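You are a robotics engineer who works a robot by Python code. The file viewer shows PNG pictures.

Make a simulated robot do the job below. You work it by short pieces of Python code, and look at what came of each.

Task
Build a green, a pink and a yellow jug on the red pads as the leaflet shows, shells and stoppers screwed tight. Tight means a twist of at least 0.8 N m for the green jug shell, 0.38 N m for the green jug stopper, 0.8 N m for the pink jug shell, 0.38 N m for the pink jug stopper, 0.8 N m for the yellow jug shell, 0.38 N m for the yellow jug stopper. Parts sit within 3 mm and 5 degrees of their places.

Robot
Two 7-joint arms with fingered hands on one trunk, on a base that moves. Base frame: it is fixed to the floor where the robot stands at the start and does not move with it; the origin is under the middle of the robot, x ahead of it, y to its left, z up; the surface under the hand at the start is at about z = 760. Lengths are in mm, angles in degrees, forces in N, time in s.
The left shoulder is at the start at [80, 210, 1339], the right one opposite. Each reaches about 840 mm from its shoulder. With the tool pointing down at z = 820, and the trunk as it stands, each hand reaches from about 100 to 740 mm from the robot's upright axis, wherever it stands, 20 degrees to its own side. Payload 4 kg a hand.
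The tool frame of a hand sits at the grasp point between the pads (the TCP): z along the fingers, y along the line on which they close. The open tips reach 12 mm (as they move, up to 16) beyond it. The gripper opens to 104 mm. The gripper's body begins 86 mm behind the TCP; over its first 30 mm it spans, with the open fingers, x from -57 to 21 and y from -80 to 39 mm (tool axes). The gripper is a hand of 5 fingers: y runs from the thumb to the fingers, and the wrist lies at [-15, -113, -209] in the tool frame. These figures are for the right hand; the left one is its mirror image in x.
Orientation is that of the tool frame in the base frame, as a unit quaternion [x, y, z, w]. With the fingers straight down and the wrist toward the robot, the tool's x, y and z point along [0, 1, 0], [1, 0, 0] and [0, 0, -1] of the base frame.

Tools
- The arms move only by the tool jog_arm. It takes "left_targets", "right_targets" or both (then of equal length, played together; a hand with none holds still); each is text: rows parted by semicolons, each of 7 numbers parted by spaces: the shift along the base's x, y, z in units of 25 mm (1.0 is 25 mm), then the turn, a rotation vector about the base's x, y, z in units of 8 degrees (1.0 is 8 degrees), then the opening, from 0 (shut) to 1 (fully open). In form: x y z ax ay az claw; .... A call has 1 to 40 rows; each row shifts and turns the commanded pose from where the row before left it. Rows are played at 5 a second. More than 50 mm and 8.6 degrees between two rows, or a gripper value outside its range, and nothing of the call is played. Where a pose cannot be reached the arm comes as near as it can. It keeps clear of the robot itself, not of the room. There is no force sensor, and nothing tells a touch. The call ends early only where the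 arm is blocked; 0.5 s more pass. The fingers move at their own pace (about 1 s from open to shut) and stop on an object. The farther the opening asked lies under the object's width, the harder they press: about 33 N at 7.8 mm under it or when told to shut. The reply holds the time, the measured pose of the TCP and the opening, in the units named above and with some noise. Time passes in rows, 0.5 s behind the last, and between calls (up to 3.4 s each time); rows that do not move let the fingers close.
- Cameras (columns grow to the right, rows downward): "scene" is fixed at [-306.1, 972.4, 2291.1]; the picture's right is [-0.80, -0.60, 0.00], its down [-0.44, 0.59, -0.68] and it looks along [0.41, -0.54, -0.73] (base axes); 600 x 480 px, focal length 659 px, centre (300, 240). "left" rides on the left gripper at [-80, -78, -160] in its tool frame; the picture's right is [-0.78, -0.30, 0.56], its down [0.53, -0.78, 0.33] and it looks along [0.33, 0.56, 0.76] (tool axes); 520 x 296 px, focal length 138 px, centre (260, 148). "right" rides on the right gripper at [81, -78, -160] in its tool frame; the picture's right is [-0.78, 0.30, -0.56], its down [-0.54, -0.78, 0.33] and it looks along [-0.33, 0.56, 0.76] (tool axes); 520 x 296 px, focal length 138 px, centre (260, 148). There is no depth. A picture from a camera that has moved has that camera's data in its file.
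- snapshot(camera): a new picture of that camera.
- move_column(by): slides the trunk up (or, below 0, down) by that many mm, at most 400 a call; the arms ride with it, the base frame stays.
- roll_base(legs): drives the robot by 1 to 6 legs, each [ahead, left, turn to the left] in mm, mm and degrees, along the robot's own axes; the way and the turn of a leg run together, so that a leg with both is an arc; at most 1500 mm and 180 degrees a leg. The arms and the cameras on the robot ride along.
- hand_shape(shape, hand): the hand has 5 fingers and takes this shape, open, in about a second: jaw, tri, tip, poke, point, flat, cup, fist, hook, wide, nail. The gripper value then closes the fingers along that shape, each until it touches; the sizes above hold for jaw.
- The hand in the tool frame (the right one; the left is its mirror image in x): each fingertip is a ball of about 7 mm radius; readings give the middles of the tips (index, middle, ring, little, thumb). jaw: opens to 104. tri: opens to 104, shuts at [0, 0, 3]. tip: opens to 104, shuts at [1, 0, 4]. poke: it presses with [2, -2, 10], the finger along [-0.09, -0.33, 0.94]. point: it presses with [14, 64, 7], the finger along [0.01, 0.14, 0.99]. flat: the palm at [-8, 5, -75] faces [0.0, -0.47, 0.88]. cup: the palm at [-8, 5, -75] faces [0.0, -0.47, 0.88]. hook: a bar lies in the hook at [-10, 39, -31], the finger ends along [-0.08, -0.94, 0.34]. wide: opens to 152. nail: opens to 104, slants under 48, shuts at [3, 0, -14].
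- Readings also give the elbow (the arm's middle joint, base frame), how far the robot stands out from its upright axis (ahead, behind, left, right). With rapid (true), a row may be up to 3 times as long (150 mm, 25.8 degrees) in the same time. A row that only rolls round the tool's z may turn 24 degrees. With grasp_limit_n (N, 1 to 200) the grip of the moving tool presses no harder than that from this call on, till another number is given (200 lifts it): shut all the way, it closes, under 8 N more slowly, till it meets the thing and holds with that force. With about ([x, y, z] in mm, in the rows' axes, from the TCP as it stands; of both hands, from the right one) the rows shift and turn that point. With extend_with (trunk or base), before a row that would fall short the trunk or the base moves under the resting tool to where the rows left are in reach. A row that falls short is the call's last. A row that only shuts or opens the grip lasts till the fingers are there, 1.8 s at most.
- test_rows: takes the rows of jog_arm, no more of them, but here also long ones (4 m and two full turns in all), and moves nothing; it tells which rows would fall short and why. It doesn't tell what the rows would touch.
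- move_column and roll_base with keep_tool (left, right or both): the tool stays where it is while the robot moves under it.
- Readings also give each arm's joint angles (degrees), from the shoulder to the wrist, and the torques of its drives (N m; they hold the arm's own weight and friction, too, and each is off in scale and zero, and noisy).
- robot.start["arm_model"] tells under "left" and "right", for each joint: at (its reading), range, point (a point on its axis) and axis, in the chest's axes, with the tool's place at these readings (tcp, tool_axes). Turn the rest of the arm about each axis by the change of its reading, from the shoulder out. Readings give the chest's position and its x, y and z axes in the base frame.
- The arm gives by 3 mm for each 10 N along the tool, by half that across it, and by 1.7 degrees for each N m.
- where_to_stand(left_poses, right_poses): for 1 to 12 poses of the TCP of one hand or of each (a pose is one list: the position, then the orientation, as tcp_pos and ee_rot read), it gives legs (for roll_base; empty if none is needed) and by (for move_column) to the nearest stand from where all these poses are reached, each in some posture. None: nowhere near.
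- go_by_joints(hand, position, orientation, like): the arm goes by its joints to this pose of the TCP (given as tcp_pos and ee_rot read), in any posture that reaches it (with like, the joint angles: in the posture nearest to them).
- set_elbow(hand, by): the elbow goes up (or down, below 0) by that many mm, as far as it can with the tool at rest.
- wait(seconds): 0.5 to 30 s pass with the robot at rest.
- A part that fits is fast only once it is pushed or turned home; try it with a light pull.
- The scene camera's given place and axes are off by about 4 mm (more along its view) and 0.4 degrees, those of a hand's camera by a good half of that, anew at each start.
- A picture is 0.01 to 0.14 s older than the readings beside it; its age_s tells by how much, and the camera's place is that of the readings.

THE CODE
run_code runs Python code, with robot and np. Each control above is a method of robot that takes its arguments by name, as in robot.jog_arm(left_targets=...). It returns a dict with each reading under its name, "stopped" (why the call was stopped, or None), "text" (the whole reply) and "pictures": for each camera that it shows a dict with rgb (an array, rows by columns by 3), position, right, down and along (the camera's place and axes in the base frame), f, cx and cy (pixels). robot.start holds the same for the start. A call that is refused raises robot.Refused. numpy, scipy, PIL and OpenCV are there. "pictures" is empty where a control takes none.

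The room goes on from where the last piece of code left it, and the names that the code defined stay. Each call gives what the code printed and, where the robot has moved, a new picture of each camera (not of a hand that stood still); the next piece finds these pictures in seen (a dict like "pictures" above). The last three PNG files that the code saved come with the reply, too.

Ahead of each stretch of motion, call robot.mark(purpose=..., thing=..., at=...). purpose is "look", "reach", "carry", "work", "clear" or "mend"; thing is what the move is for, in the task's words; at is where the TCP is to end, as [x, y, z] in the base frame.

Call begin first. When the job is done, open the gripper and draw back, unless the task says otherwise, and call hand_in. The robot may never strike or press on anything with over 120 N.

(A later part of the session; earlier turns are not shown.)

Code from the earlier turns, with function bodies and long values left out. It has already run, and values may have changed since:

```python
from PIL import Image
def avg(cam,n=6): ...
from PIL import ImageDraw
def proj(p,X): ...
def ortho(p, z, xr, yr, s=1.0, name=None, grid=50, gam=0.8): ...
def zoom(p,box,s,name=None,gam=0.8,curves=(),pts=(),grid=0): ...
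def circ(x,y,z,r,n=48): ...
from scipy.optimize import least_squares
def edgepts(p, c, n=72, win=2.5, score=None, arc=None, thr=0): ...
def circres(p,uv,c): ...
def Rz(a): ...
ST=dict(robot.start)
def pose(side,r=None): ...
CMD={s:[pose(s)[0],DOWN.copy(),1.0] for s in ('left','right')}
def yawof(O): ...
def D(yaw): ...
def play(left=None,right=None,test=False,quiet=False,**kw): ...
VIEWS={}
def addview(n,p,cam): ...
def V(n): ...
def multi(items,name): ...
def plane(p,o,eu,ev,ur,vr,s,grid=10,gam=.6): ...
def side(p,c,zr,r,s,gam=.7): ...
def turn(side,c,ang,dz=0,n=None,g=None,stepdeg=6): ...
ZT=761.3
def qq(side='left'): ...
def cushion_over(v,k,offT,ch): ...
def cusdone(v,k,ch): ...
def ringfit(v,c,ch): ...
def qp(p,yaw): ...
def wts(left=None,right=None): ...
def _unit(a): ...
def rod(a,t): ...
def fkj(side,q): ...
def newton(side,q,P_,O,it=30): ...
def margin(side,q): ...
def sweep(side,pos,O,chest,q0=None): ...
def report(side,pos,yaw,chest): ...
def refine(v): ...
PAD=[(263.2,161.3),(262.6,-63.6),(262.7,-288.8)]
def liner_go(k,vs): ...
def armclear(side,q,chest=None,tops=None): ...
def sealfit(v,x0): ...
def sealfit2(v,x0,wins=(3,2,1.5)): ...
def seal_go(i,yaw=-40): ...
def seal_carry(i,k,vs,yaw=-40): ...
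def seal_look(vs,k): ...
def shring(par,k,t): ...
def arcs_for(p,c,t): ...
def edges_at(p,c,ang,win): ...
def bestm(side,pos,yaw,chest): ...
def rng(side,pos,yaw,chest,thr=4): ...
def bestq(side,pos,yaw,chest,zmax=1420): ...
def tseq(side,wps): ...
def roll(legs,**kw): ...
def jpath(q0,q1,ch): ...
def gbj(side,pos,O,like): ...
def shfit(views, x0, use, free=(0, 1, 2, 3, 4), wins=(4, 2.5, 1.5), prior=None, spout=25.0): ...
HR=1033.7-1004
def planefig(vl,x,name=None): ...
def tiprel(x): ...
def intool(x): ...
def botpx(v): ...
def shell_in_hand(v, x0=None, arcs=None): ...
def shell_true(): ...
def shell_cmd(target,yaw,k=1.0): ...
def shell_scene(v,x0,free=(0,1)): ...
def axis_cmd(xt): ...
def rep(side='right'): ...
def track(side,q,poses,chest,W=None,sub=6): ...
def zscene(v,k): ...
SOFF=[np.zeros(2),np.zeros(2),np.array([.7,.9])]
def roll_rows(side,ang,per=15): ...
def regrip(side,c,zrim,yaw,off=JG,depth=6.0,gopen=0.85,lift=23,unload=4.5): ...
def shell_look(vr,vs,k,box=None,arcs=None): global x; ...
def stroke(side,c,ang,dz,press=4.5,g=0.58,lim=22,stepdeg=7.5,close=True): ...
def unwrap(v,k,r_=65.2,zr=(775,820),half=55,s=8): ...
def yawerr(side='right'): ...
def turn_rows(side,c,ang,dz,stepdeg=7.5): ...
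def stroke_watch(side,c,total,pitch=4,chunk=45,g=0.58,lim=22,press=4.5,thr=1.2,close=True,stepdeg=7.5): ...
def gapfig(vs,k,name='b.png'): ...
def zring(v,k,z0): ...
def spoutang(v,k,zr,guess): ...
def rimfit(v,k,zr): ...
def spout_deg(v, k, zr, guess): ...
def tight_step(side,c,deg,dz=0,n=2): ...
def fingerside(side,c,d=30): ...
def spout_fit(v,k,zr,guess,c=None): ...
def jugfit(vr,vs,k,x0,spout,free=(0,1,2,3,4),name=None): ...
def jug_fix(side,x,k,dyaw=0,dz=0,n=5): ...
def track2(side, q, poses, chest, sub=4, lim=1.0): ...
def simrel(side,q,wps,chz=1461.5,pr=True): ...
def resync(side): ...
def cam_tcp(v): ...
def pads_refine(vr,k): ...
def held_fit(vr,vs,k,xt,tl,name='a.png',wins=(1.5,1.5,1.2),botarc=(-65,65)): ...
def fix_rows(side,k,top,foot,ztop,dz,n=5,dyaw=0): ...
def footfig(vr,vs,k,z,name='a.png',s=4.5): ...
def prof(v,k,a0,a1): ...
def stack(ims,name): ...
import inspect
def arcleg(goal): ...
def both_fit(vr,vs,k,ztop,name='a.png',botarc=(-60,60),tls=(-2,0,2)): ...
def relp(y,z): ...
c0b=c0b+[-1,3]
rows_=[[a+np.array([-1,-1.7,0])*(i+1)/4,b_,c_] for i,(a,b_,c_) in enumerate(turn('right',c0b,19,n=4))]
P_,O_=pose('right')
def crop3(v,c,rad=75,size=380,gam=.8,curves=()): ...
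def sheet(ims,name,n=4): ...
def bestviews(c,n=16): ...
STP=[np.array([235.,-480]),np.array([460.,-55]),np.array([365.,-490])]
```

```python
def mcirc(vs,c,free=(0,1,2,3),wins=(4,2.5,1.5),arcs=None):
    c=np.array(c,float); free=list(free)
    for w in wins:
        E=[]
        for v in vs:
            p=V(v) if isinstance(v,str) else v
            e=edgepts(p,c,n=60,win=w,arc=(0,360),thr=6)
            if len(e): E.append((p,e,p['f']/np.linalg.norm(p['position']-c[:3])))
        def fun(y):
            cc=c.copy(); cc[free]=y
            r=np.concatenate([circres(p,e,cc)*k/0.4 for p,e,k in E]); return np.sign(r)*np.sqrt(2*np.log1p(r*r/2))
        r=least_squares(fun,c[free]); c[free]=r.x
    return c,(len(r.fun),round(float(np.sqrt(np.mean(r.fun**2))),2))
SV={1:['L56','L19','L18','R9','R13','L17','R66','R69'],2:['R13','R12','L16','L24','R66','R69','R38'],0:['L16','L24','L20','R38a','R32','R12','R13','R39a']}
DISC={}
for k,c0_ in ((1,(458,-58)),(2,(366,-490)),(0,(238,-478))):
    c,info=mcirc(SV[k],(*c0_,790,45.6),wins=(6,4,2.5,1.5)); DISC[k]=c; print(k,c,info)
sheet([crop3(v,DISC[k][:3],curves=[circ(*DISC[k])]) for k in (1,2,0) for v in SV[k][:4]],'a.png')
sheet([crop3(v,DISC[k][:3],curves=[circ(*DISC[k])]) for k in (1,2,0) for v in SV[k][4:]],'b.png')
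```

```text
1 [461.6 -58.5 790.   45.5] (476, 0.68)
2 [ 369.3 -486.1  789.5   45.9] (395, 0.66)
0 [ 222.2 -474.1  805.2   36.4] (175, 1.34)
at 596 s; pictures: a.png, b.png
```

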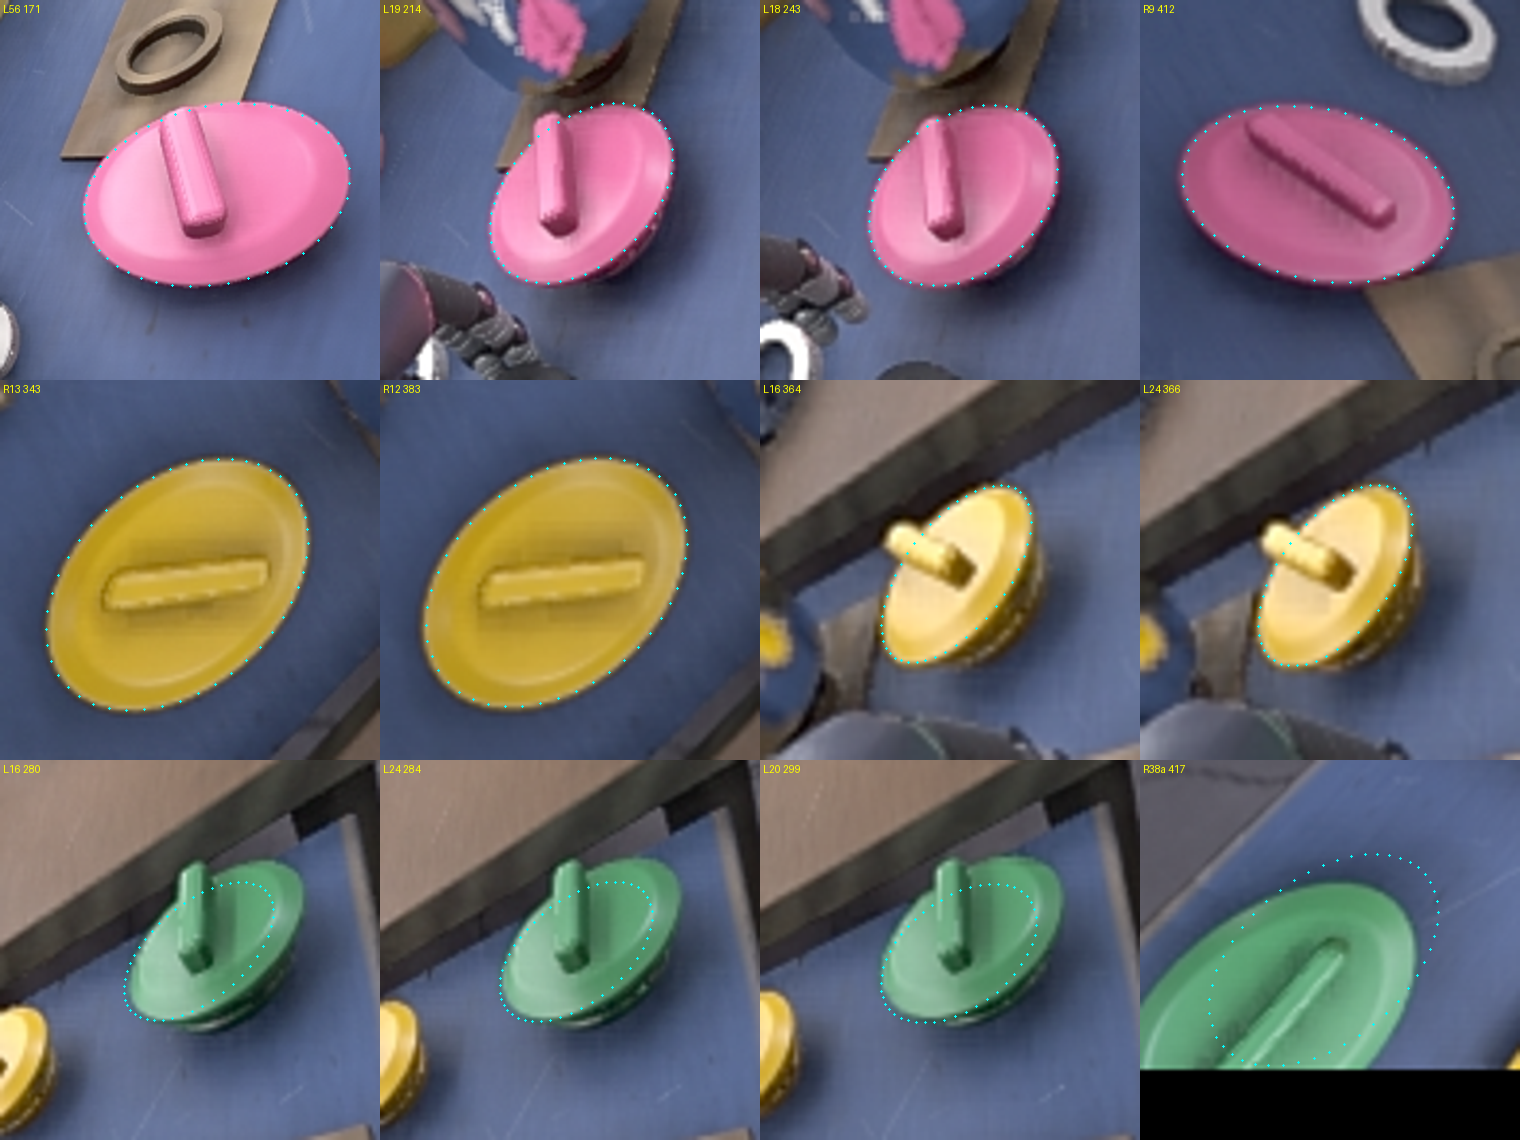

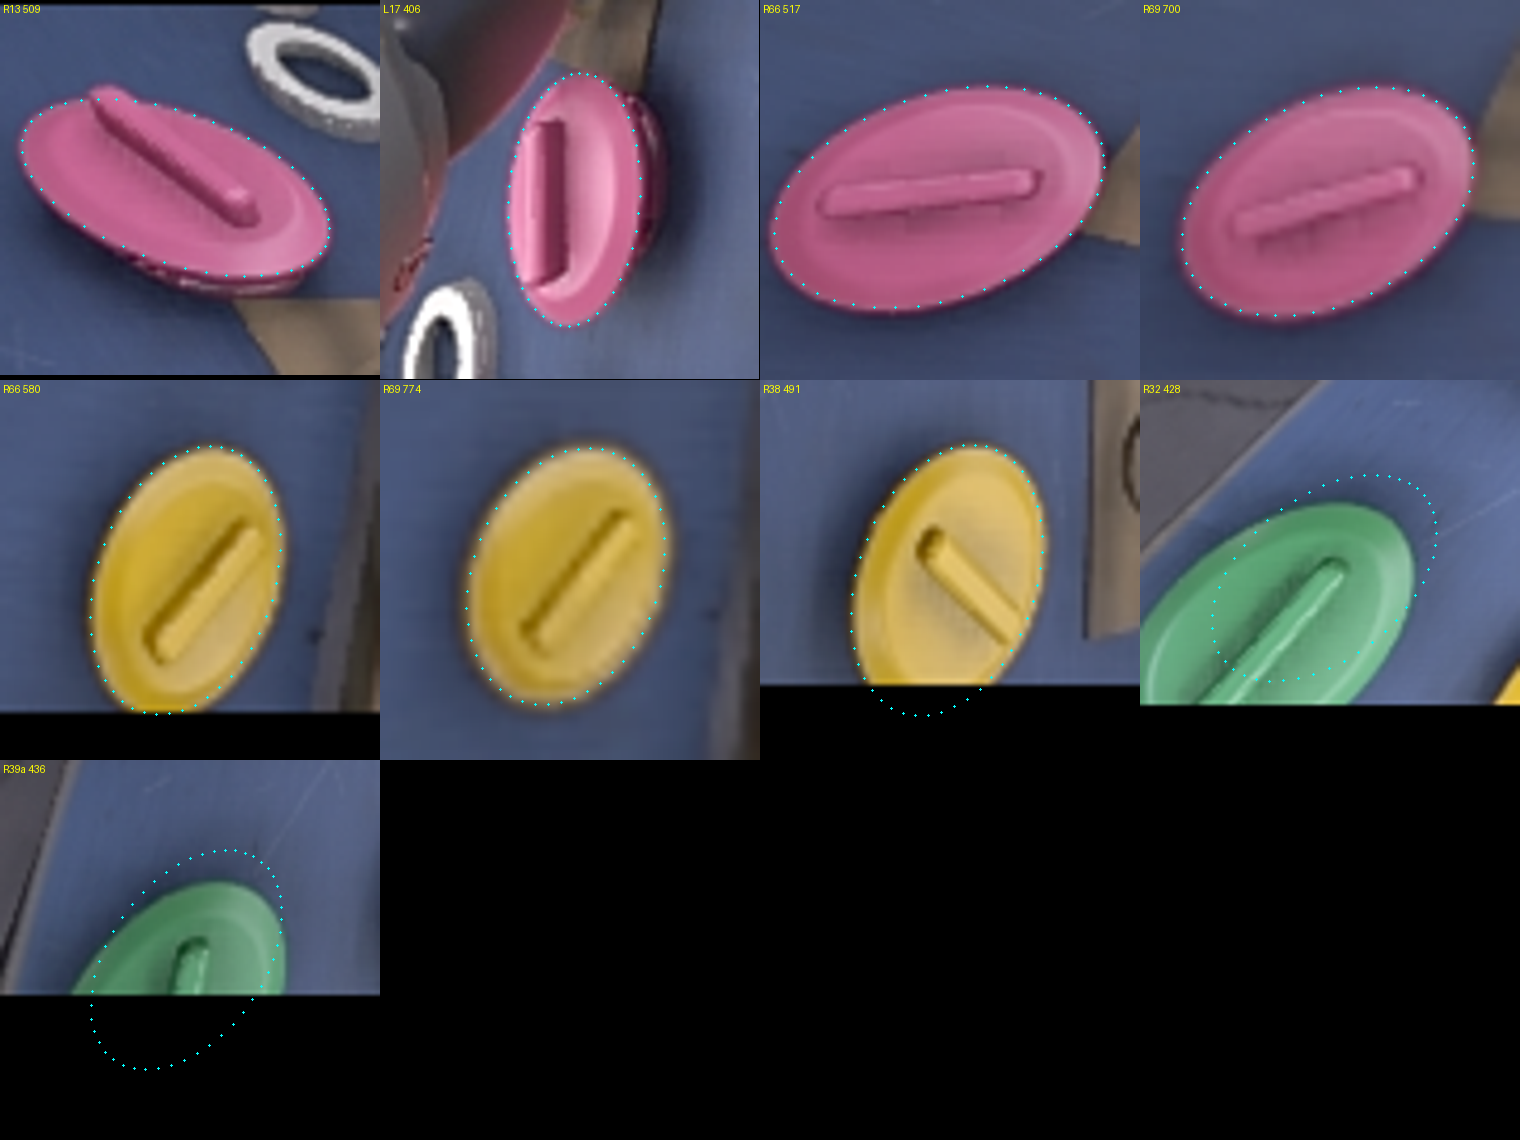

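```python
best=None
for c0_ in ((215,-488),(210,-480),(220,-490),(205,-490)):
    c,info=mcirc(SV[0],(*c0_,790,45.6),free=(0,1),wins=(6,4,2.5,1.5)); print(c,info)
    if best is None or info[1]<best[1][1]: best=(c,info)
DISC[0]=best[0]
def oc(v,c,z,h=55,s=4.5,gam=.9):
    return ortho(V(v),z,(c[0]-h,c[0]+h),(c[1]-h,c[1]+h),s,grid=10,gam=gam)
sheet([oc(v,DISC[1],812) for v in ('L56','R66','R9')]+[oc(v,DISC[2],812) for v in ('R13','R66','L16')],'a.png',3)
sheet([oc(v,DISC[0],812) for v in ('L16','R38a','R32')]+[oc(v,DISC[1],795) for v in ('L56','R66','L17')],'b.png',3)
```

```text
[ 221.6 -498.7  790.    45.6] (283, 0.76)
[ 221.6 -498.7  790.    45.6] (283, 0.76)
[ 221.6 -498.7  790.    45.6] (283, 0.76)
[ 221.6 -498.7  790.    45.6] (283, 0.76)
at 596 s; pictures: a.png, b.png
```

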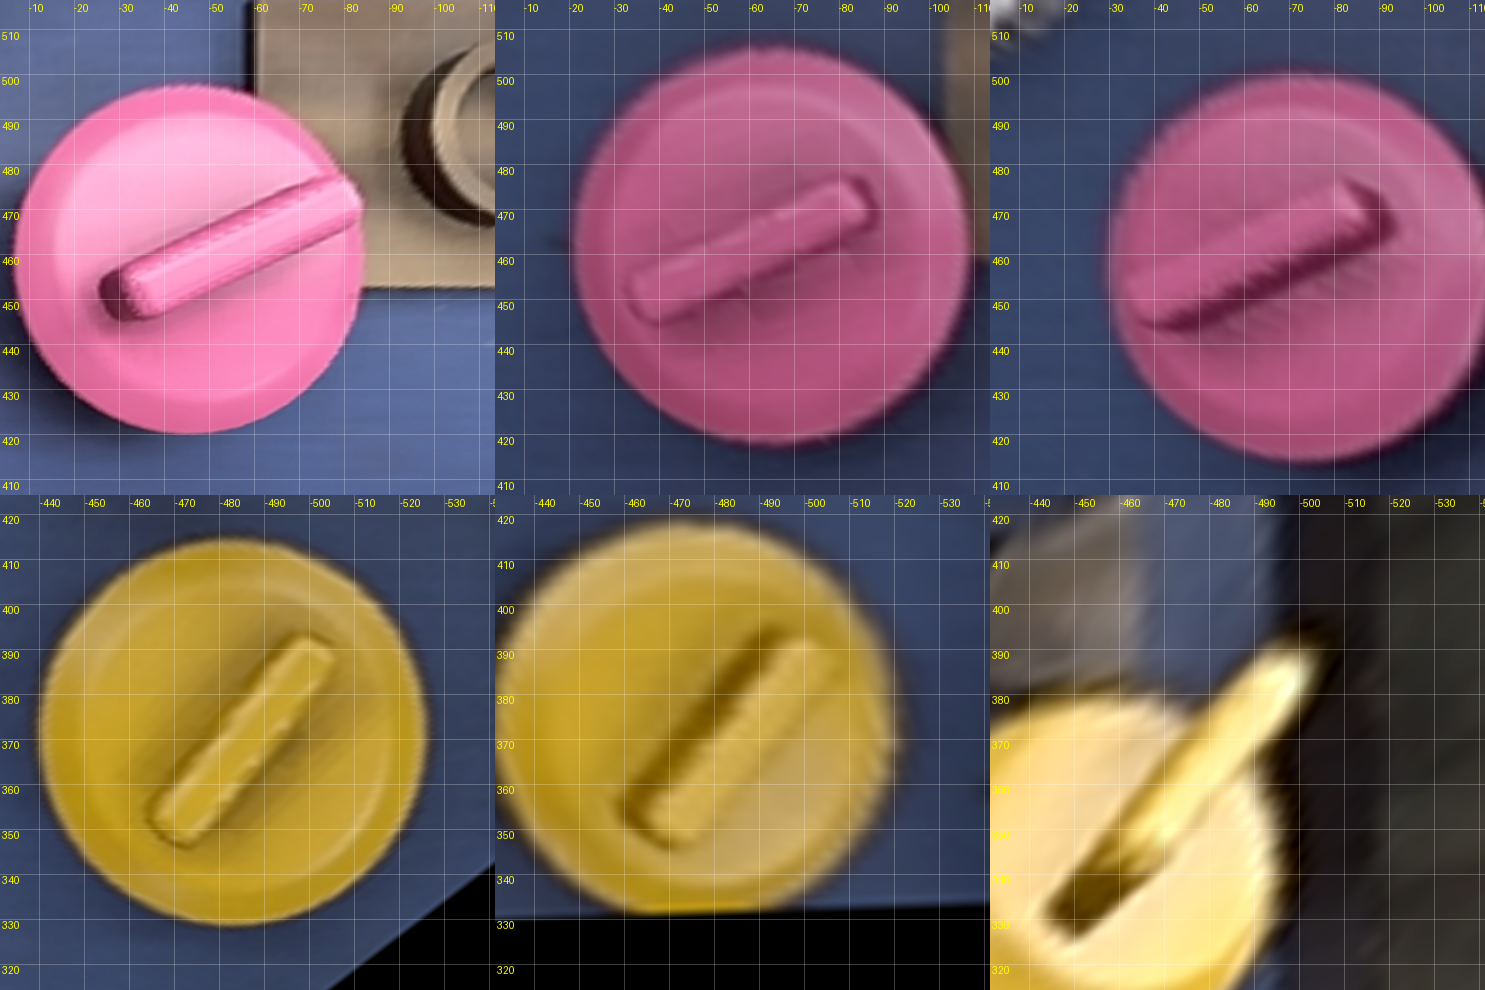

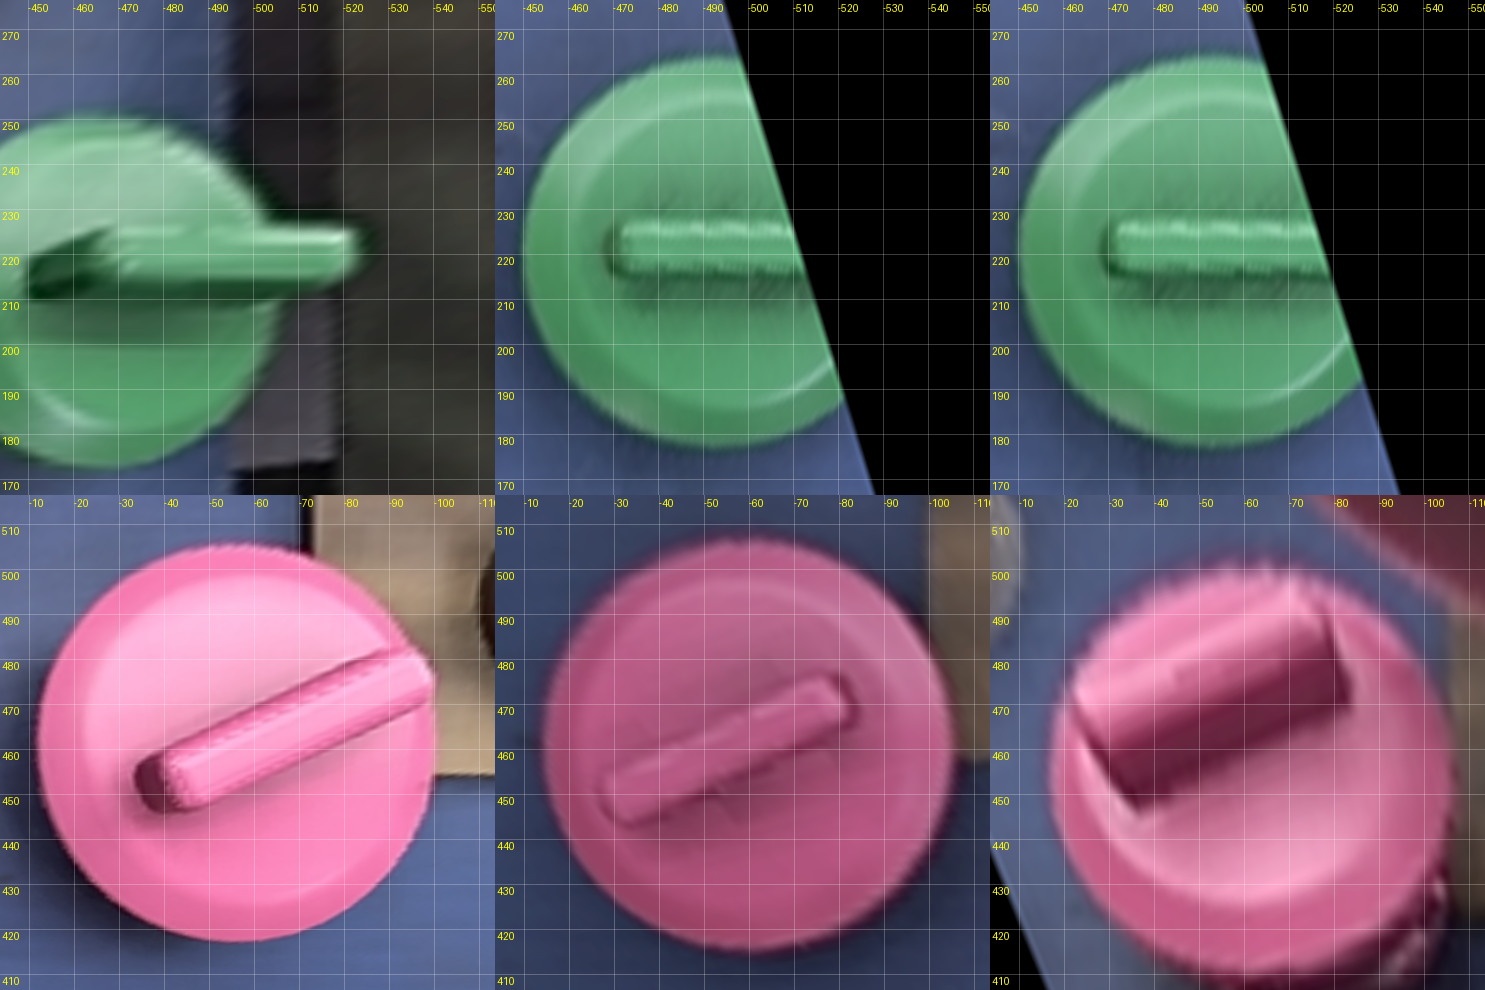

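```python
FIN={0:90.0,1:113.8,2:140.3}
def stop_curves(c,ang,dz=0,L=56,W=12,zt=812,zb=798.5,F=np.eye(3),plug=(38,ZT+1)):
    o=np.array([c[0],c[1],790.+dz]); u=np.array([np.cos(np.radians(ang)),np.sin(np.radians(ang)),0]); w=np.array([-u[1],u[0],0])
    def rect(z):
        cs=[(1,1),(1,-1),(-1,-1),(-1,1),(1,1)]; P=[]
        for a,b in zip(cs[:-1],cs[1:]):
            n=14 if a[0]!=b[0] else 4
            for t in np.linspace(0,1,n,endpoint=False): P.append(u*L/2*(a[0]+(b[0]-a[0])*t)+w*W/2*(a[1]+(b[1]-a[1])*t)+[0,0,z-790])
        return np.array(P)
    cs=[np.array(circ(0,0,0,45.6)),rect(zt),rect(zb),np.array(circ(0,0,7,36)),np.array(circ(0,0,plug[1]-790,plug[0]))]
    return [o+c_@F.T for c_ in cs]
sheet([crop3(v,(*DISC[k][:2],790),rad=58,size=500,gam=.7,curves=stop_curves(DISC[k],FIN[k])) for k,v in ((1,'L56'),(1,'L17'),(1,'L40'),(1,'L32'),(0,'L16'),(2,'L16'))],'a.png',3)
c=DISC[1]; a=np.radians(FIN[1]); u=np.array([np.cos(a),np.sin(a),0]); w=np.array([-u[1],u[0],0])
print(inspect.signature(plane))
ims=[plane(V('L17'),np.r_[c[:2],0]+6*w,-u,(0,0,1),(-50,50),(765,830),7,gam=.7),plane(V('L56'),np.r_[c[:2],0]+28*u,w,(0,0,1),(-50,50),(765,830),7,gam=.9),
     side(V('L32'),c,(745,830),60,6),side(V('L16'),DISC[0],(745,830),60,6)]
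sheet(ims,'b.png',2)
```

```text
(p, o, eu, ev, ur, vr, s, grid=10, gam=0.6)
at 596 s; pictures: a.png, b.png
```

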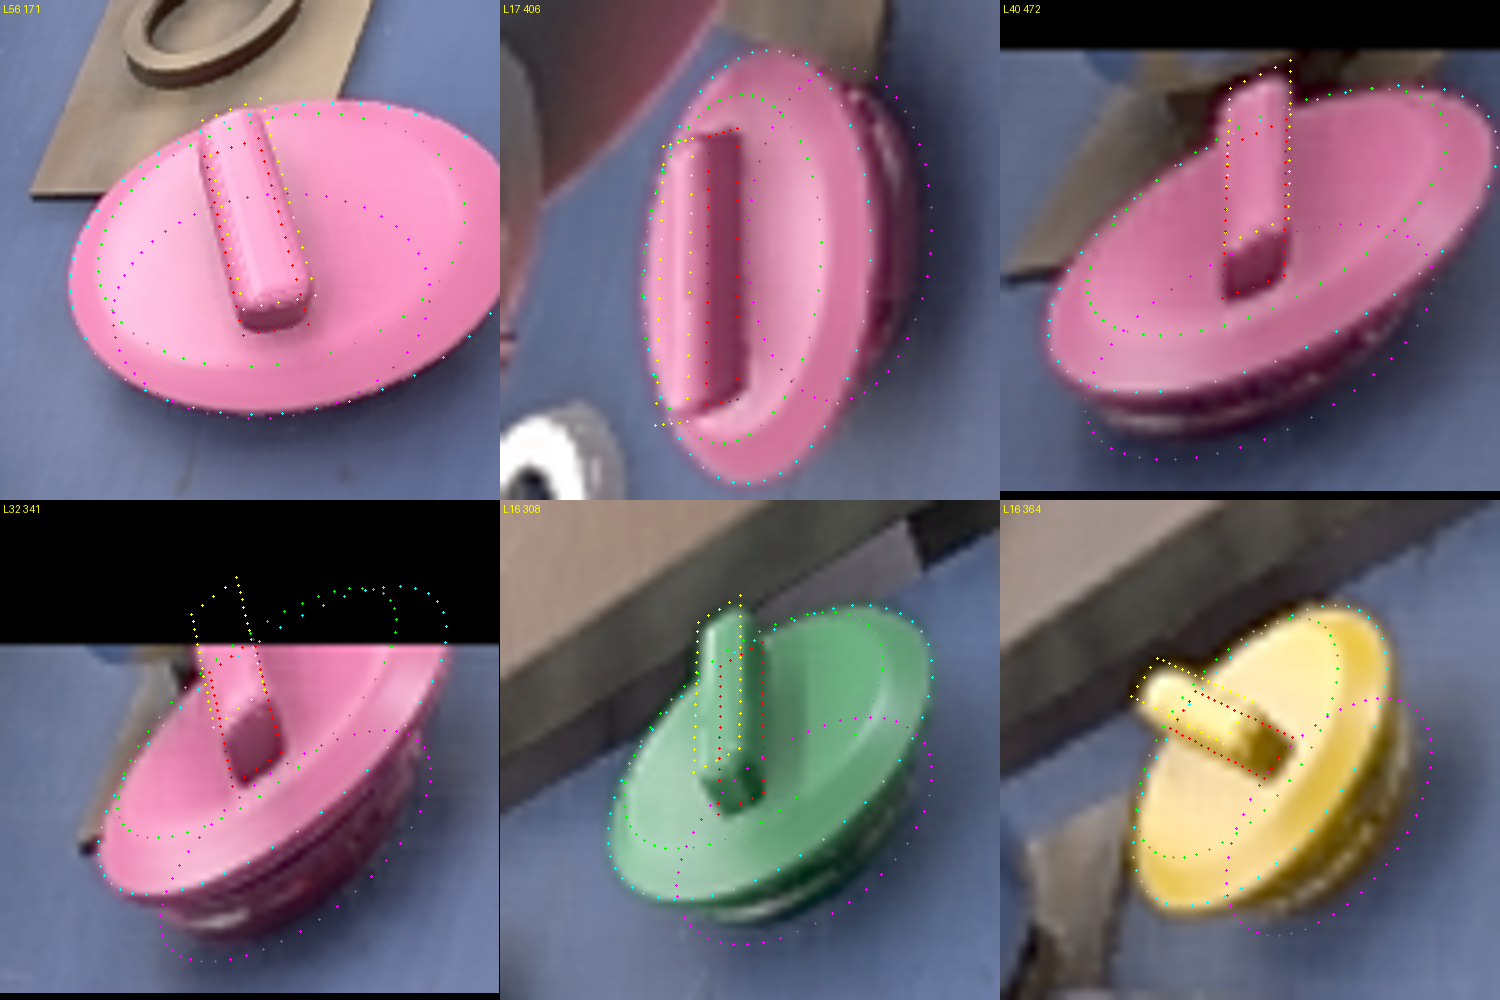

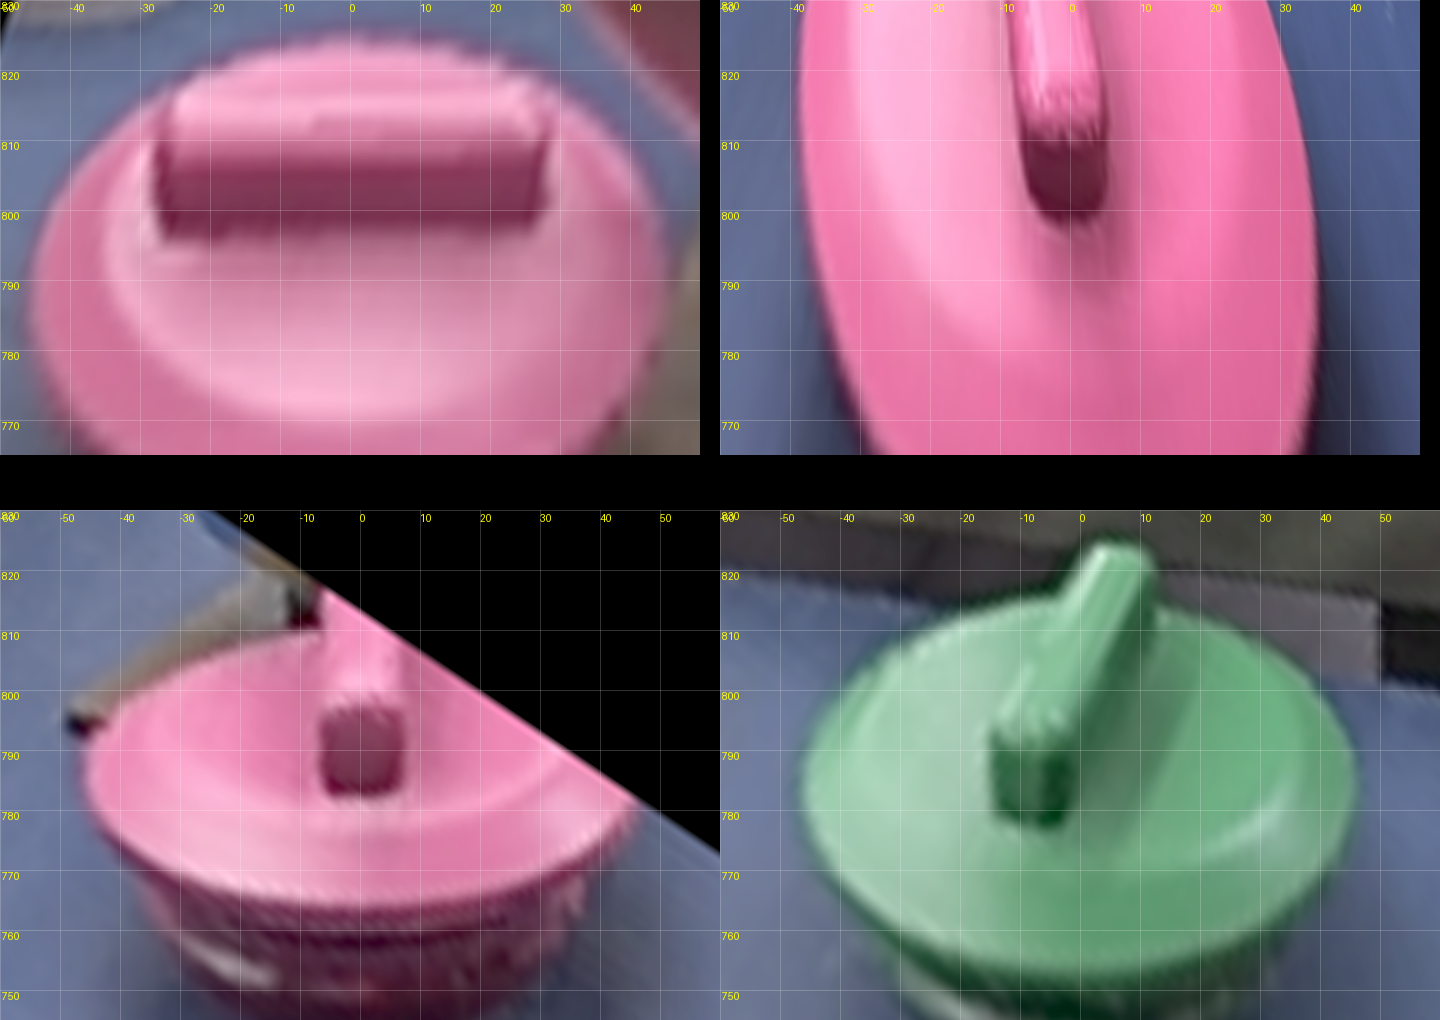

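```python
a,b_,J,ps=fkj('right',qq('right')); print(np.round(np.array(ps),0), a)
```

```text
[[  77. -211.   70.]
 [  77. -211.    0.]
 [  80. -211.  -90.]
 [  67. -215. -300.]
 [ 152. -195. -255.]
 [ 343. -150. -200.]
 [ 384. -159. -256.]] [ 456.5 -157.6 -409.5]
at 596 s; pictures: none, as the robot has not moved
```

```python
def jugsdf(X,ks=(0,1,2),top=1066):
    X=np.atleast_2d(X); d=np.full(len(X),1e9)
    zs=np.array([790,850,920,960,998,1030,1050,top]); rs=np.array([67,74,76,71,53,47,52,55.])
    zz=np.linspace(790,top,40); rr=np.interp(zz,zs,rs)
    def box(X,lo,hi): return np.linalg.norm(np.maximum(np.maximum(np.array(lo)-X,X-np.array(hi)),0),axis=1)
    for k in ks:
        Y=X-np.r_[PAD[k],0]; r=np.hypot(Y[:,0],Y[:,1])
        db=np.min(np.hypot(np.maximum(r[:,None]-rr,0),Y[:,2:3]-zz),axis=1)
        d=np.minimum.reduce([d,db,box(Y,(-14,-117,890),(14,-40,1047)),box(Y,(-14,30,1035),(14,87,top)),box(Y,(-30,20,1035),(30,62,top))])
    return d
def armpts(side,q,base,chz=1461.5):
    P_,O,J,ps=fkj(side,np.array(q,float)); R=Rz(base[2]); o=np.r_[base[:2],0]+R@[2.5,0,chz]
    seg=lambda a,b,n:np.array([a+(b-a)*t for t in np.linspace(0,1,n)])
    ax=J[3:,4]/200; el=ps[3]; a0=ps[4]+ax*((el-ps[4])@ax)
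    m=1 if side=='right' else -1
    parts={'upper':(seg(ps[2],el,6),55),'elbow':(el[None],62),'fore':(seg(a0,ps[5],12),45),'wrist':(seg(ps[5],P_+O@[-15*m,-40,-110],6),46),
           'cam':((P_+O@[81*m,-78,-160])[None],30),'palm':(np.array([P_+O@[x*m,y,z] for x in (-45,10) for y,z in ((-30,-85),(25,-85),(45,-40))]),16)}
    return {k:(v@R.T+o,r) for k,(v,r) in parts.items()}
def clr(side,q,base,chz=1461.5,ks=(0,1,2)):
    return {k:int(jugsdf(v,ks).min()-r) for k,(v,r) in armpts(side,q,base,chz).items()}
def torel(base,p,O):
    R=Rz(-base[2]); return R@(np.array(p,float)-np.r_[base[:2],0]),R@O
def simw(side,q,base,wps,chz=1461.5,pr=True):
    base=np.array(base,float)
    out=track2(side,q,[torel(base,p,D(y) if np.isscalar(y) else y) for p,y in wps],np.array([2.5,0,chz]))
    if pr:
        for (p,y),(q_,e,er) in zip(wps,out):
            c=clr(side,q_,base,chz); k=min(c,key=c.get)
            print(np.round(p).astype(int),int(y if np.isscalar(y) else yawof(y)),np.round(q_).astype(int),'elz',int(e[2]),'err %.1f'%er,c)
    return out[-1][0]
b=np.array(ST['robot x, y, heading'],float)
q1=simw('right',qq('right'),b,[((262,165,1130),16)])
for st in ((100,100,0),(60,100,0),(20,100,0),(100,0,0),(20,100,-20),(0,67,30),(80,67,30)):
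    print(st); p0=np.r_[st[:2],0]+Rz(st[2])@np.array([459,-158,1130.])
    simw('right',q1,st,[(p0,-14+st[2]),((462,-58,1060),-60),((462,-58,930),-66),((462,-58,809),-66)])
```

```text
[ 262  165 1130] 16 [ -3   9 -13 113 -16 -90  26] elz 1162 err 0.0 {'upper': 179, 'elbow': 172, 'fore': 193, 'wrist': 128, 'cam': 201, 'palm': 88}
(100, 100, 0)
[ 559  -58 1130] -14 [ -2  10 -13 113 -15 -89  25] elz 1162 err 0.0 {'upper': 43, 'elbow': 36, 'fore': 71, 'wrist': 218, 'cam': 274, 'palm': 236}
[ 462  -58 1060] -60 [ -13   -1  -21  108  -39 -106   82] elz 1161 err 0.0 {'upper': 60, 'elbow': 53, 'fore': 85, 'wrist': 108, 'cam': 222, 'palm': 104}
[462 -58 930] -66 [-12  -2 -21  84 -37 -89 102] elz 1162 err 0.0 {'upper': 65, 'elbow': 58, 'fore': 44, 'wrist': 69, 'cam': 181, 'palm': 76}
[462 -58 809] -66 [-15   5 -23  53 -36 -71 119] elz 1161 err 0.0 {'upper': 46, 'elbow': 39, 'fore': -19, 'wrist': 50, 'cam': 164, 'palm': 55}
(60, 100, 0)
[ 519  -58 1130] -14 [ -2  10 -13 113 -15 -89  25] elz 1162 err 0.0 {'upper': 53, 'elbow': 46, 'fore': 82, 'wrist': 189, 'cam': 251, 'palm': 205}
[ 462  -58 1060] -60 [ -13    6  -18  101  -36 -105   81] elz 1161 err 0.0 {'upper': 60, 'elbow': 53, 'fore': 85, 'wrist': 108, 'cam': 222, 'palm': 104}
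[462 -58 930] -66 [-13   4 -18  78 -35 -88 100] elz 1161 err 0.0 {'upper': 64, 'elbow': 57, 'fore': 44, 'wrist': 69, 'cam': 181, 'palm': 76}
[462 -58 809] -66 [-16  12 -20  46 -35 -69 118] elz 1164 err 0.0 {'upper': 49, 'elbow': 42, 'fore': -18, 'wrist': 50, 'cam': 164, 'palm': 55}
(20, 100, 0)
[ 479  -58 1130] -14 [ -2  10 -13 113 -15 -89  25] elz 1162 err 0.0 {'upper': 73, 'elbow': 66, 'fore': 102, 'wrist': 164, 'cam': 231, 'palm': 177}
[ 462  -58 1060] -60 [ -13   13  -16   94  -35 -103   79] elz 1164 err 0.0 {'upper': 65, 'elbow': 58, 'fore': 89, 'wrist': 108, 'cam': 222, 'palm': 104}
[462 -58 930] -66 [-14  11 -15  70 -34 -86  99] elz 1163 err 0.0 {'upper': 67, 'elbow': 60, 'fore': 45, 'wrist': 69, 'cam': 181, 'palm': 76}
[462 -58 809] -66 [-18  19 -17  36 -34 -66 117] elz 1172 err 0.0 {'upper': 56, 'elbow': 49, 'fore': -14, 'wrist': 50, 'cam': 164, 'palm': 55}
(100, 0, 0)
[ 559 -158 1130] -14 [ -2  10 -13 113 -15 -89  25] elz 1162 err 0.0 {'upper': 44, 'elbow': 37, 'fore': 73, 'wrist': 232, 'cam': 260, 'palm': 248}
[ 462  -58 1060] -60 [ -58   12   10   95  -41 -113   93] elz 1164 err 0.0 {'upper': 58, 'elbow': 51, 'fore': 85, 'wrist': 108, 'cam': 222, 'palm': 104}
[462 -58 930] -66 [-58  11  12  71 -36 -96 113] elz 1163 err 0.0 {'upper': 58, 'elbow': 51, 'fore': 45, 'wrist': 69, 'cam': 181, 'palm': 76}
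[462 -58 809] -66 [-55  19  12  37 -40 -75 127] elz 1171 err 0.0 {'upper': 56, 'elbow': 49, 'fore': -14, 'wrist': 50, 'cam': 164, 'palm': 55}
(20, 100, -20)
[ 397 -205 1130] -34 [ -2  10 -13 113 -15 -89  25] elz 1162 err 0.0 {'upper': 139, 'elbow': 132, 'fore': 150, 'wrist': 141, 'cam': 203, 'palm': 123}
[ 462  -58 1060] -60 [ -29   27  -21   77  -28 -100   82] elz 1186 err 0.0 {'upper': 86, 'elbow': 79, 'fore': 108, 'wrist': 108, 'cam': 222, 'palm': 104}
[462 -58 930] -66 [-33  27 -21  51 -28 -83 102] elz 1187 err 0.0 {'upper': 85, 'elbow': 78, 'fore': 53, 'wrist': 69, 'cam': 181, 'palm': 76}
[462 -58 809] -66 [-42  40 -21   5 -27 -55 121] elz 1221 err 5.1 {'upper': 101, 'elbow': 94, 'fore': 2, 'wrist': 45, 'cam': 157, 'palm': 51}
(0, 67, 30)
[ 477  160 1130] 16 [ -2  10 -13 113 -15 -89  25] elz 1162 err 0.0 {'upper': 41, 'elbow': 34, 'fore': 69, 'wrist': 168, 'cam': 205, 'palm': 179}
[ 462  -58 1060] -60 [   7   -4   -3  110  -38 -101   77] elz 1163 err 0.0 {'upper': 65, 'elbow': 58, 'fore': 89, 'wrist': 108, 'cam': 222, 'palm': 104}
[462 -58 930] -66 [  7  -5  -3  86 -37 -85  97] elz 1164 err 0.0 {'upper': 69, 'elbow': 62, 'fore': 45, 'wrist': 69, 'cam': 181, 'palm': 76}
[462 -58 809] -66 [  7   2  -4  56 -41 -66 113] elz 1161 err 0.0 {'upper': 49, 'elbow': 42, 'fore': -19, 'wrist': 50, 'cam': 164, 'palm': 55}
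(80, 67, 30)
[ 557  160 1130] 16 [ -2  10 -13 113 -15 -89  25] elz 1162 err 0.0 {'upper': 41, 'elbow': 34, 'fore': 68, 'wrist': 223, 'cam': 238, 'palm': 238}
[ 462  -58 1060] -60 [   4  -19  -10  121  -41 -103   86] elz 1183 err 0.0 {'upper': 82, 'elbow': 75, 'fore': 105, 'wrist': 108, 'cam': 222, 'palm': 104}
[462 -58 930] -66 [  6 -18  -9  96 -40 -86 105] elz 1182 err 0.0 {'upper': 80, 'elbow': 73, 'fore': 51, 'wrist': 69, 'cam': 181, 'palm': 76}
[462 -58 809] -66 [  6 -10 -10  66 -41 -69 120] elz 1169 err 0.0 {'upper': 53, 'elbow': 46, 'fore': -15, 'wrist': 50, 'cam': 164, 'palm': 55}
at 596 s; pictures: none, as the robot has not moved
```

```python
import time
t=time.time(); o=sweep('right',np.array([362,-158,809.]),D(-66),np.array([2.5,0,1461.5])); print(time.time()-t,len(o))
for a in o[::3]: print(np.round(a[0],1) if np.isscalar(a[0]) else np.round(a[0]),np.round(a[1]),a[2],np.round(a[3]),clr('right',a[1],np.array([100,100,0.])))
```

```text
0.3060338497161865 80
-39 [ -41.   57. -188.   53.  122.  -32.  168.] (np.float64(-41.27164293517262), 3) [ 275.  -35. 1317.] {'upper': 212, 'elbow': 205, 'fore': 66, 'wrist': 50, 'cam': 164, 'palm': 55}
-36 [ -33.   58. -178.   53.  103.  -39.  173.] (np.float64(-31.40686659737088), 3) [ 302.  -68. 1319.] {'upper': 222, 'elbow': 215, 'fore': 68, 'wrist': 50, 'cam': 164, 'palm': 55}
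-33 [ -23.   57. -167.   53.   86.  -47.  174.] (np.float64(-20.311612446502863), 3) [ 322. -112. 1314.] {'upper': 216, 'elbow': 209, 'fore': 67, 'wrist': 50, 'cam': 164, 'palm': 55}
-30 [ -13.   54. -156.   53.   70.  -56.  172.] (np.float64(-8.648149510694594), 3) [ 328. -161. 1300.] {'upper': 203, 'elbow': 196, 'fore': 64, 'wrist': 50, 'cam': 164, 'palm': 55}
-27 [  -3.   49. -144.   53.   55.  -64.  167.] (np.float64(3.086822212067574), 3) [ 319. -208. 1279.] {'upper': 183, 'elbow': 176, 'fore': 56, 'wrist': 50, 'cam': 164, 'palm': 55}
-24 [   6.   43. -132.   53.   40.  -70.  161.] (np.float64(11.481336006715907), 7) [ 293. -247. 1254.] {'upper': 157, 'elbow': 150, 'fore': 45, 'wrist': 50, 'cam': 164, 'palm': 55}
-21 [  14.   36. -121.   53.   24.  -75.  153.] (np.float64(19.388773613036847), 7) [ 256. -272. 1226.] {'upper': 125, 'elbow': 118, 'fore': 29, 'wrist': 50, 'cam': 164, 'palm': 55}
-18 [  21.   28. -109.   53.    9.  -77.  144.] (np.float64(28.078331391233178), 7) [ 212. -281. 1201.] {'upper': 85, 'elbow': 78, 'fore': 12, 'wrist': 50, 'cam': 164, 'palm': 55}
-15 [ 25.  20. -96.  53.  -7. -77. 135.] (np.float64(36.860783952638), 7) [ 166. -274. 1180.] {'upper': 62, 'elbow': 55, 'fore': -5, 'wrist': 50, 'cam': 164, 'palm': 55}
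-12 [ 24.  12. -80.  53. -20. -76. 128.] (np.float64(39.321463138904875), 6) [ 127. -254. 1168.] {'upper': 55, 'elbow': 48, 'fore': -15, 'wrist': 50, 'cam': 164, 'palm': 55}
-9 [ 15.   8. -61.  53. -29. -74. 123.] (np.float64(41.325112228903095), 6) [ 106. -236. 1163.] {'upper': 48, 'elbow': 41, 'fore': -18, 'wrist': 50, 'cam': 164, 'palm': 55}
-6 [  1.   6. -42.  53. -33. -72. 121.] (np.float64(42.660134937161004), 6) [  95. -225. 1162.] {'upper': 47, 'elbow': 40, 'fore': -19, 'wrist': 50, 'cam': 164, 'palm': 55}
-3 [-14.   5. -24.  53. -36. -71. 119.] (np.float64(43.6017676376364), 6) [  89. -217. 1161.] {'upper': 46, 'elbow': 39, 'fore': -19, 'wrist': 50, 'cam': 164, 'palm': 55}
0 [-29.   5.  -6.  53. -38. -71. 118.] (np.float64(44.39157059353899), 6) [  84. -211. 1161.] {'upper': 46, 'elbow': 39, 'fore': -20, 'wrist': 50, 'cam': 164, 'palm': 55}
2 [-40.   5.   6.  53. -40. -70. 117.] (np.float64(44.90708247939209), 6) [  82. -207. 1161.] {'upper': 46, 'elbow': 39, 'fore': -19, 'wrist': 50, 'cam': 164, 'palm': 55}
5 [-55.   5.  24.  53. -42. -69. 116.] (np.float64(45.765548560668606), 6) [  78. -200. 1161.] {'upper': 47, 'elbow': 40, 'fore': -19, 'wrist': 50, 'cam': 164, 'palm': 55}
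8 [-70.   6.  43.  53. -45. -68. 115.] (np.float64(36.813125104799624), 1) [  73. -191. 1162.] {'upper': 48, 'elbow': 41, 'fore': -19, 'wrist': 50, 'cam': 164, 'palm': 55}
11 [-84.   8.  62.  53. -49. -66. 113.] (np.float64(23.172301678505647), 1) [  66. -177. 1163.] {'upper': 51, 'elbow': 44, 'fore': -18, 'wrist': 50, 'cam': 164, 'palm': 55}
14 [-93.  13.  80.  53. -58. -62. 110.] (np.float64(14.092087547658338), 1) [  57. -150. 1168.] {'upper': 59, 'elbow': 52, 'fore': -17, 'wrist': 50, 'cam': 164, 'palm': 55}
17 [-94.  20.  97.  53. -71. -55. 106.] (np.float64(13.373342230780494), 1) [  54. -106. 1181.] {'upper': 78, 'elbow': 71, 'fore': -8, 'wrist': 50, 'cam': 164, 'palm': 55}
20 [-89.  29. 109.  53. -87. -47. 104.] (np.float64(17.946194263405516), 1) [  64.  -61. 1201.] {'upper': 102, 'elbow': 95, 'fore': 2, 'wrist': 50, 'cam': 164, 'palm': 55}
23 [ -83.   36.  120.   53. -104.  -39.  105.] (np.float64(24.31626811118025), 1) [  86.  -26. 1225.] {'upper': 115, 'elbow': 108, 'fore': 18, 'wrist': 50, 'cam': 164, 'palm': 55}
26 [ -76.   42.  130.   53. -122.  -32.  110.] (np.float64(17.467221877551793), 3) [ 115.   -4. 1247.] {'upper': 127, 'elbow': 120, 'fore': 31, 'wrist': 50, 'cam': 164, 'palm': 55}
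29 [ -70.   46.  137.   53. -142.  -28.  118.] (np.float64(9.628645838224628), 3) [ 144.    7. 1265.] {'upper': 144, 'elbow': 137, 'fore': 43, 'wrist': 50, 'cam': 164, 'palm': 55}
32 [ -65.   49.  144.   53. -161.  -25.  128.] (np.float64(2.8828153806054786), 5) [ 171.   10. 1280.] {'upper': 158, 'elbow': 151, 'fore': 49, 'wrist': 50, 'cam': 164, 'palm': 55}
35 [ -60.   52.  150.   53. -181.  -24.  139.] (np.float64(-16.627399484950928), 5) [ 197.    7. 1291.] {'upper': 170, 'elbow': 163, 'fore': 55, 'wrist': 50, 'cam': 164, 'palm': 55}
38 [ -54.   54.  157.   53. -200.  -25.  150.] (np.float64(-36.13044282887543), 5) [ 222.    0. 1301.] {'upper': 182, 'elbow': 175, 'fore': 59, 'wrist': 50, 'cam': 164, 'palm': 55}
at 596 s; pictures: none, as the robot has not moved
```

```python
def bestpost(side,base,p,O,chz=1461.5,thr=12):
    pr_,Or_=torel(np.array(base,float),p,O)
    o=[a for a in sweep(side,pr_,Or_,np.array([2.5,0,chz]))[::2] if a[2][0]>thr]
    res=[]
    for a in o:
        c=clr(side,a[1],np.array(base,float),chz); res.append((min(c.values()),int(a[3][2]),np.round(a[1]).astype(int),int(a[2][0]),c))
    return res
t=time.time()
for side_,yaws,stands in (('right',(-66,24),[(100,100,0),(100,-20,0),(100,-140,0),(100,-140,30),(60,-20,30),(60,-140,45),(100,150,-30),(30,150,0)]),
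                          ('left',(-66,24,114),[(100,-140,0),(60,-140,0),(100,-20,-30),(60,100,-45),(100,-140,-30),(60,-140,20)])):
    for st in stands:
        for y in yaws:
            res=bestpost(side_,st,(461.6,-58.5,809),D(y))
            if not res: print(side_,st,y,'none'); continue
            b_=max(res,key=lambda a:a[0]); lo=min(res,key=lambda a:a[1])
            print(side_,st,y,'best',b_[:4],min(b_[4],key=b_[4].get),'| low',lo[0],lo[1])
print(time.time()-t)
```

```text
right (100, 100, 0) -66 best (39, 1243, array([   9,   41, -128,   53,   34,  -72,  158]), 14) fore | low -20 1160
right (100, 100, 0) 24 best (0, 1202, array([-93, -28,  44,  66,  -4, -14,  37]), 13) fore | low -41 1170
right (100, -20, 0) -66 best (43, 1266, array([ -30,   47, -130,   32,   70,  -67,  159]), 13) fore | low -7 1176
right (100, -20, 0) 24 best (-12, 1164, array([-46,  -5,  13,  62, -14, -21,  22]), 60) fore | low -13 1164
right (100, -140, 0) -66 none
right (100, -140, 0) 24 best (6, 1265, array([ -20,   47, -134,   47,    9,  -39,  125]), 13) cam | low -14 1162
right (100, -140, 30) -66 best (34, 1195, array([-12,  29, -69,  34,  18, -84, 157]), 14) fore | low 9 1174
right (100, -140, 30) 24 best (4, 1173, array([-82, -14,  33,  66, -38, -39,  83]), 24) fore | low -11 1169
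right (60, -20, 30) -66 best (36, 1207, array([  35,   30, -114,   54,   21,  -82,  158]), 13) fore | low -16 1160
right (60, -20, 30) 24 best (6, 1209, array([-73, -30,  30,  71, -35, -27,  84]), 34) cam | low -21 1183
right (60, -140, 45) -66 best (35, 1189, array([ 25,  25, -87,  45,  16, -86, 158]), 14) fore | low -3 1163
right (60, -140, 45) 24 best (6, 1187, array([-60, -21,  28,  70, -37, -36,  85]), 44) cam | low -10 1179
right (100, 150, -30) -66 best (26, 1248, array([ -71,   43,  115,   30, -142,  -36,  112]), 22) fore | low -11 1178
right (100, 150, -30) 24 best (4, 1264, array([   9,   46, -133,   46,  -46,   -6,  128]), 14) fore | low -41 1163
right (30, 150, 0) -66 best (38, 1257, array([ -50,   45,  128,   44, -145,  -27,  111]), 18) fore | low -18 1164
right (30, 150, 0) 24 best (4, 1247, array([  56,   42, -131,   55,  -22,   -7,   85]), 15) fore | low -42 1160
left (100, -140, 0) -66 best (3, 1250, array([  40,   43, -134,   57,  140,   -6,  -94]), 12) cam | low 3 1161
left (100, -140, 0) 24 best (-32, 1252, array([  91,  -43,  -42,   59, -143,   -7,  100]), 15) fore | low -41 1162
left (100, -140, 0) 114 none
left (60, -140, 0) -66 best (3, 1255, array([  32,   44, -130,   49,  152,  -11, -102]), 12) cam | low 3 1162
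left (60, -140, 0) 24 best (-14, 1244, array([   6,   41, -129,   54,   13,  -59,  136]), 18) fore | low -41 1161
left (60, -140, 0) 114 none
left (100, -20, -30) -66 best (3, 1198, array([  92,  -26,  -40,   68,   27,  -51, -109]), 15) cam | low 2 1173
left (100, -20, -30) 24 best (-19, 1164, array([-89,  -5,  43,  61, -36, -69, 117]), 18) fore | low -28 1163
left (100, -20, -30) 114 best (52, 1203, array([-43,  32,  66,  27, -56, -83, 160]), 12) palm | low 52 1203
left (60, 100, -45) -66 best (3, 1176, array([ 91, -16, -58,  62,  30, -36, -79]), 16) cam | low -4 1164
left (60, 100, -45) 24 best (-2, 1267, array([   3,   47, -135,   47,   49,  -65,  158]), 12) wrist | low -21 1162
left (60, 100, -45) 114 none
left (100, -140, -30) -66 best (3, 1178, array([  83,  -16,  -21,   69,   34,  -65, -117]), 23) cam | low 2 1175
left (100, -140, -30) 24 best (-10, 1207, array([-90, -29,  25,  73, -21, -68, 132]), 16) fore | low -41 1189
left (100, -140, -30) 114 best (52, 1207, array([-58,  31, 109,  51, -74, -72, 137]), 34) palm | low 31 1161
left (60, -140, 20) -66 best (3, 1243, array([  -6,   42, -108,   26,  144,  -26,  -99]), 20) cam | low 3 1185
left (60, -140, 20) 24 best (-25, 1264, array([ -27,   46, -129,   36,   31,  -47,  129]), 18) fore | low -43 1171
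left (60, -140, 20) 114 none
12.701685190200806
at 596 s; pictures: none, as the robot has not moved
```

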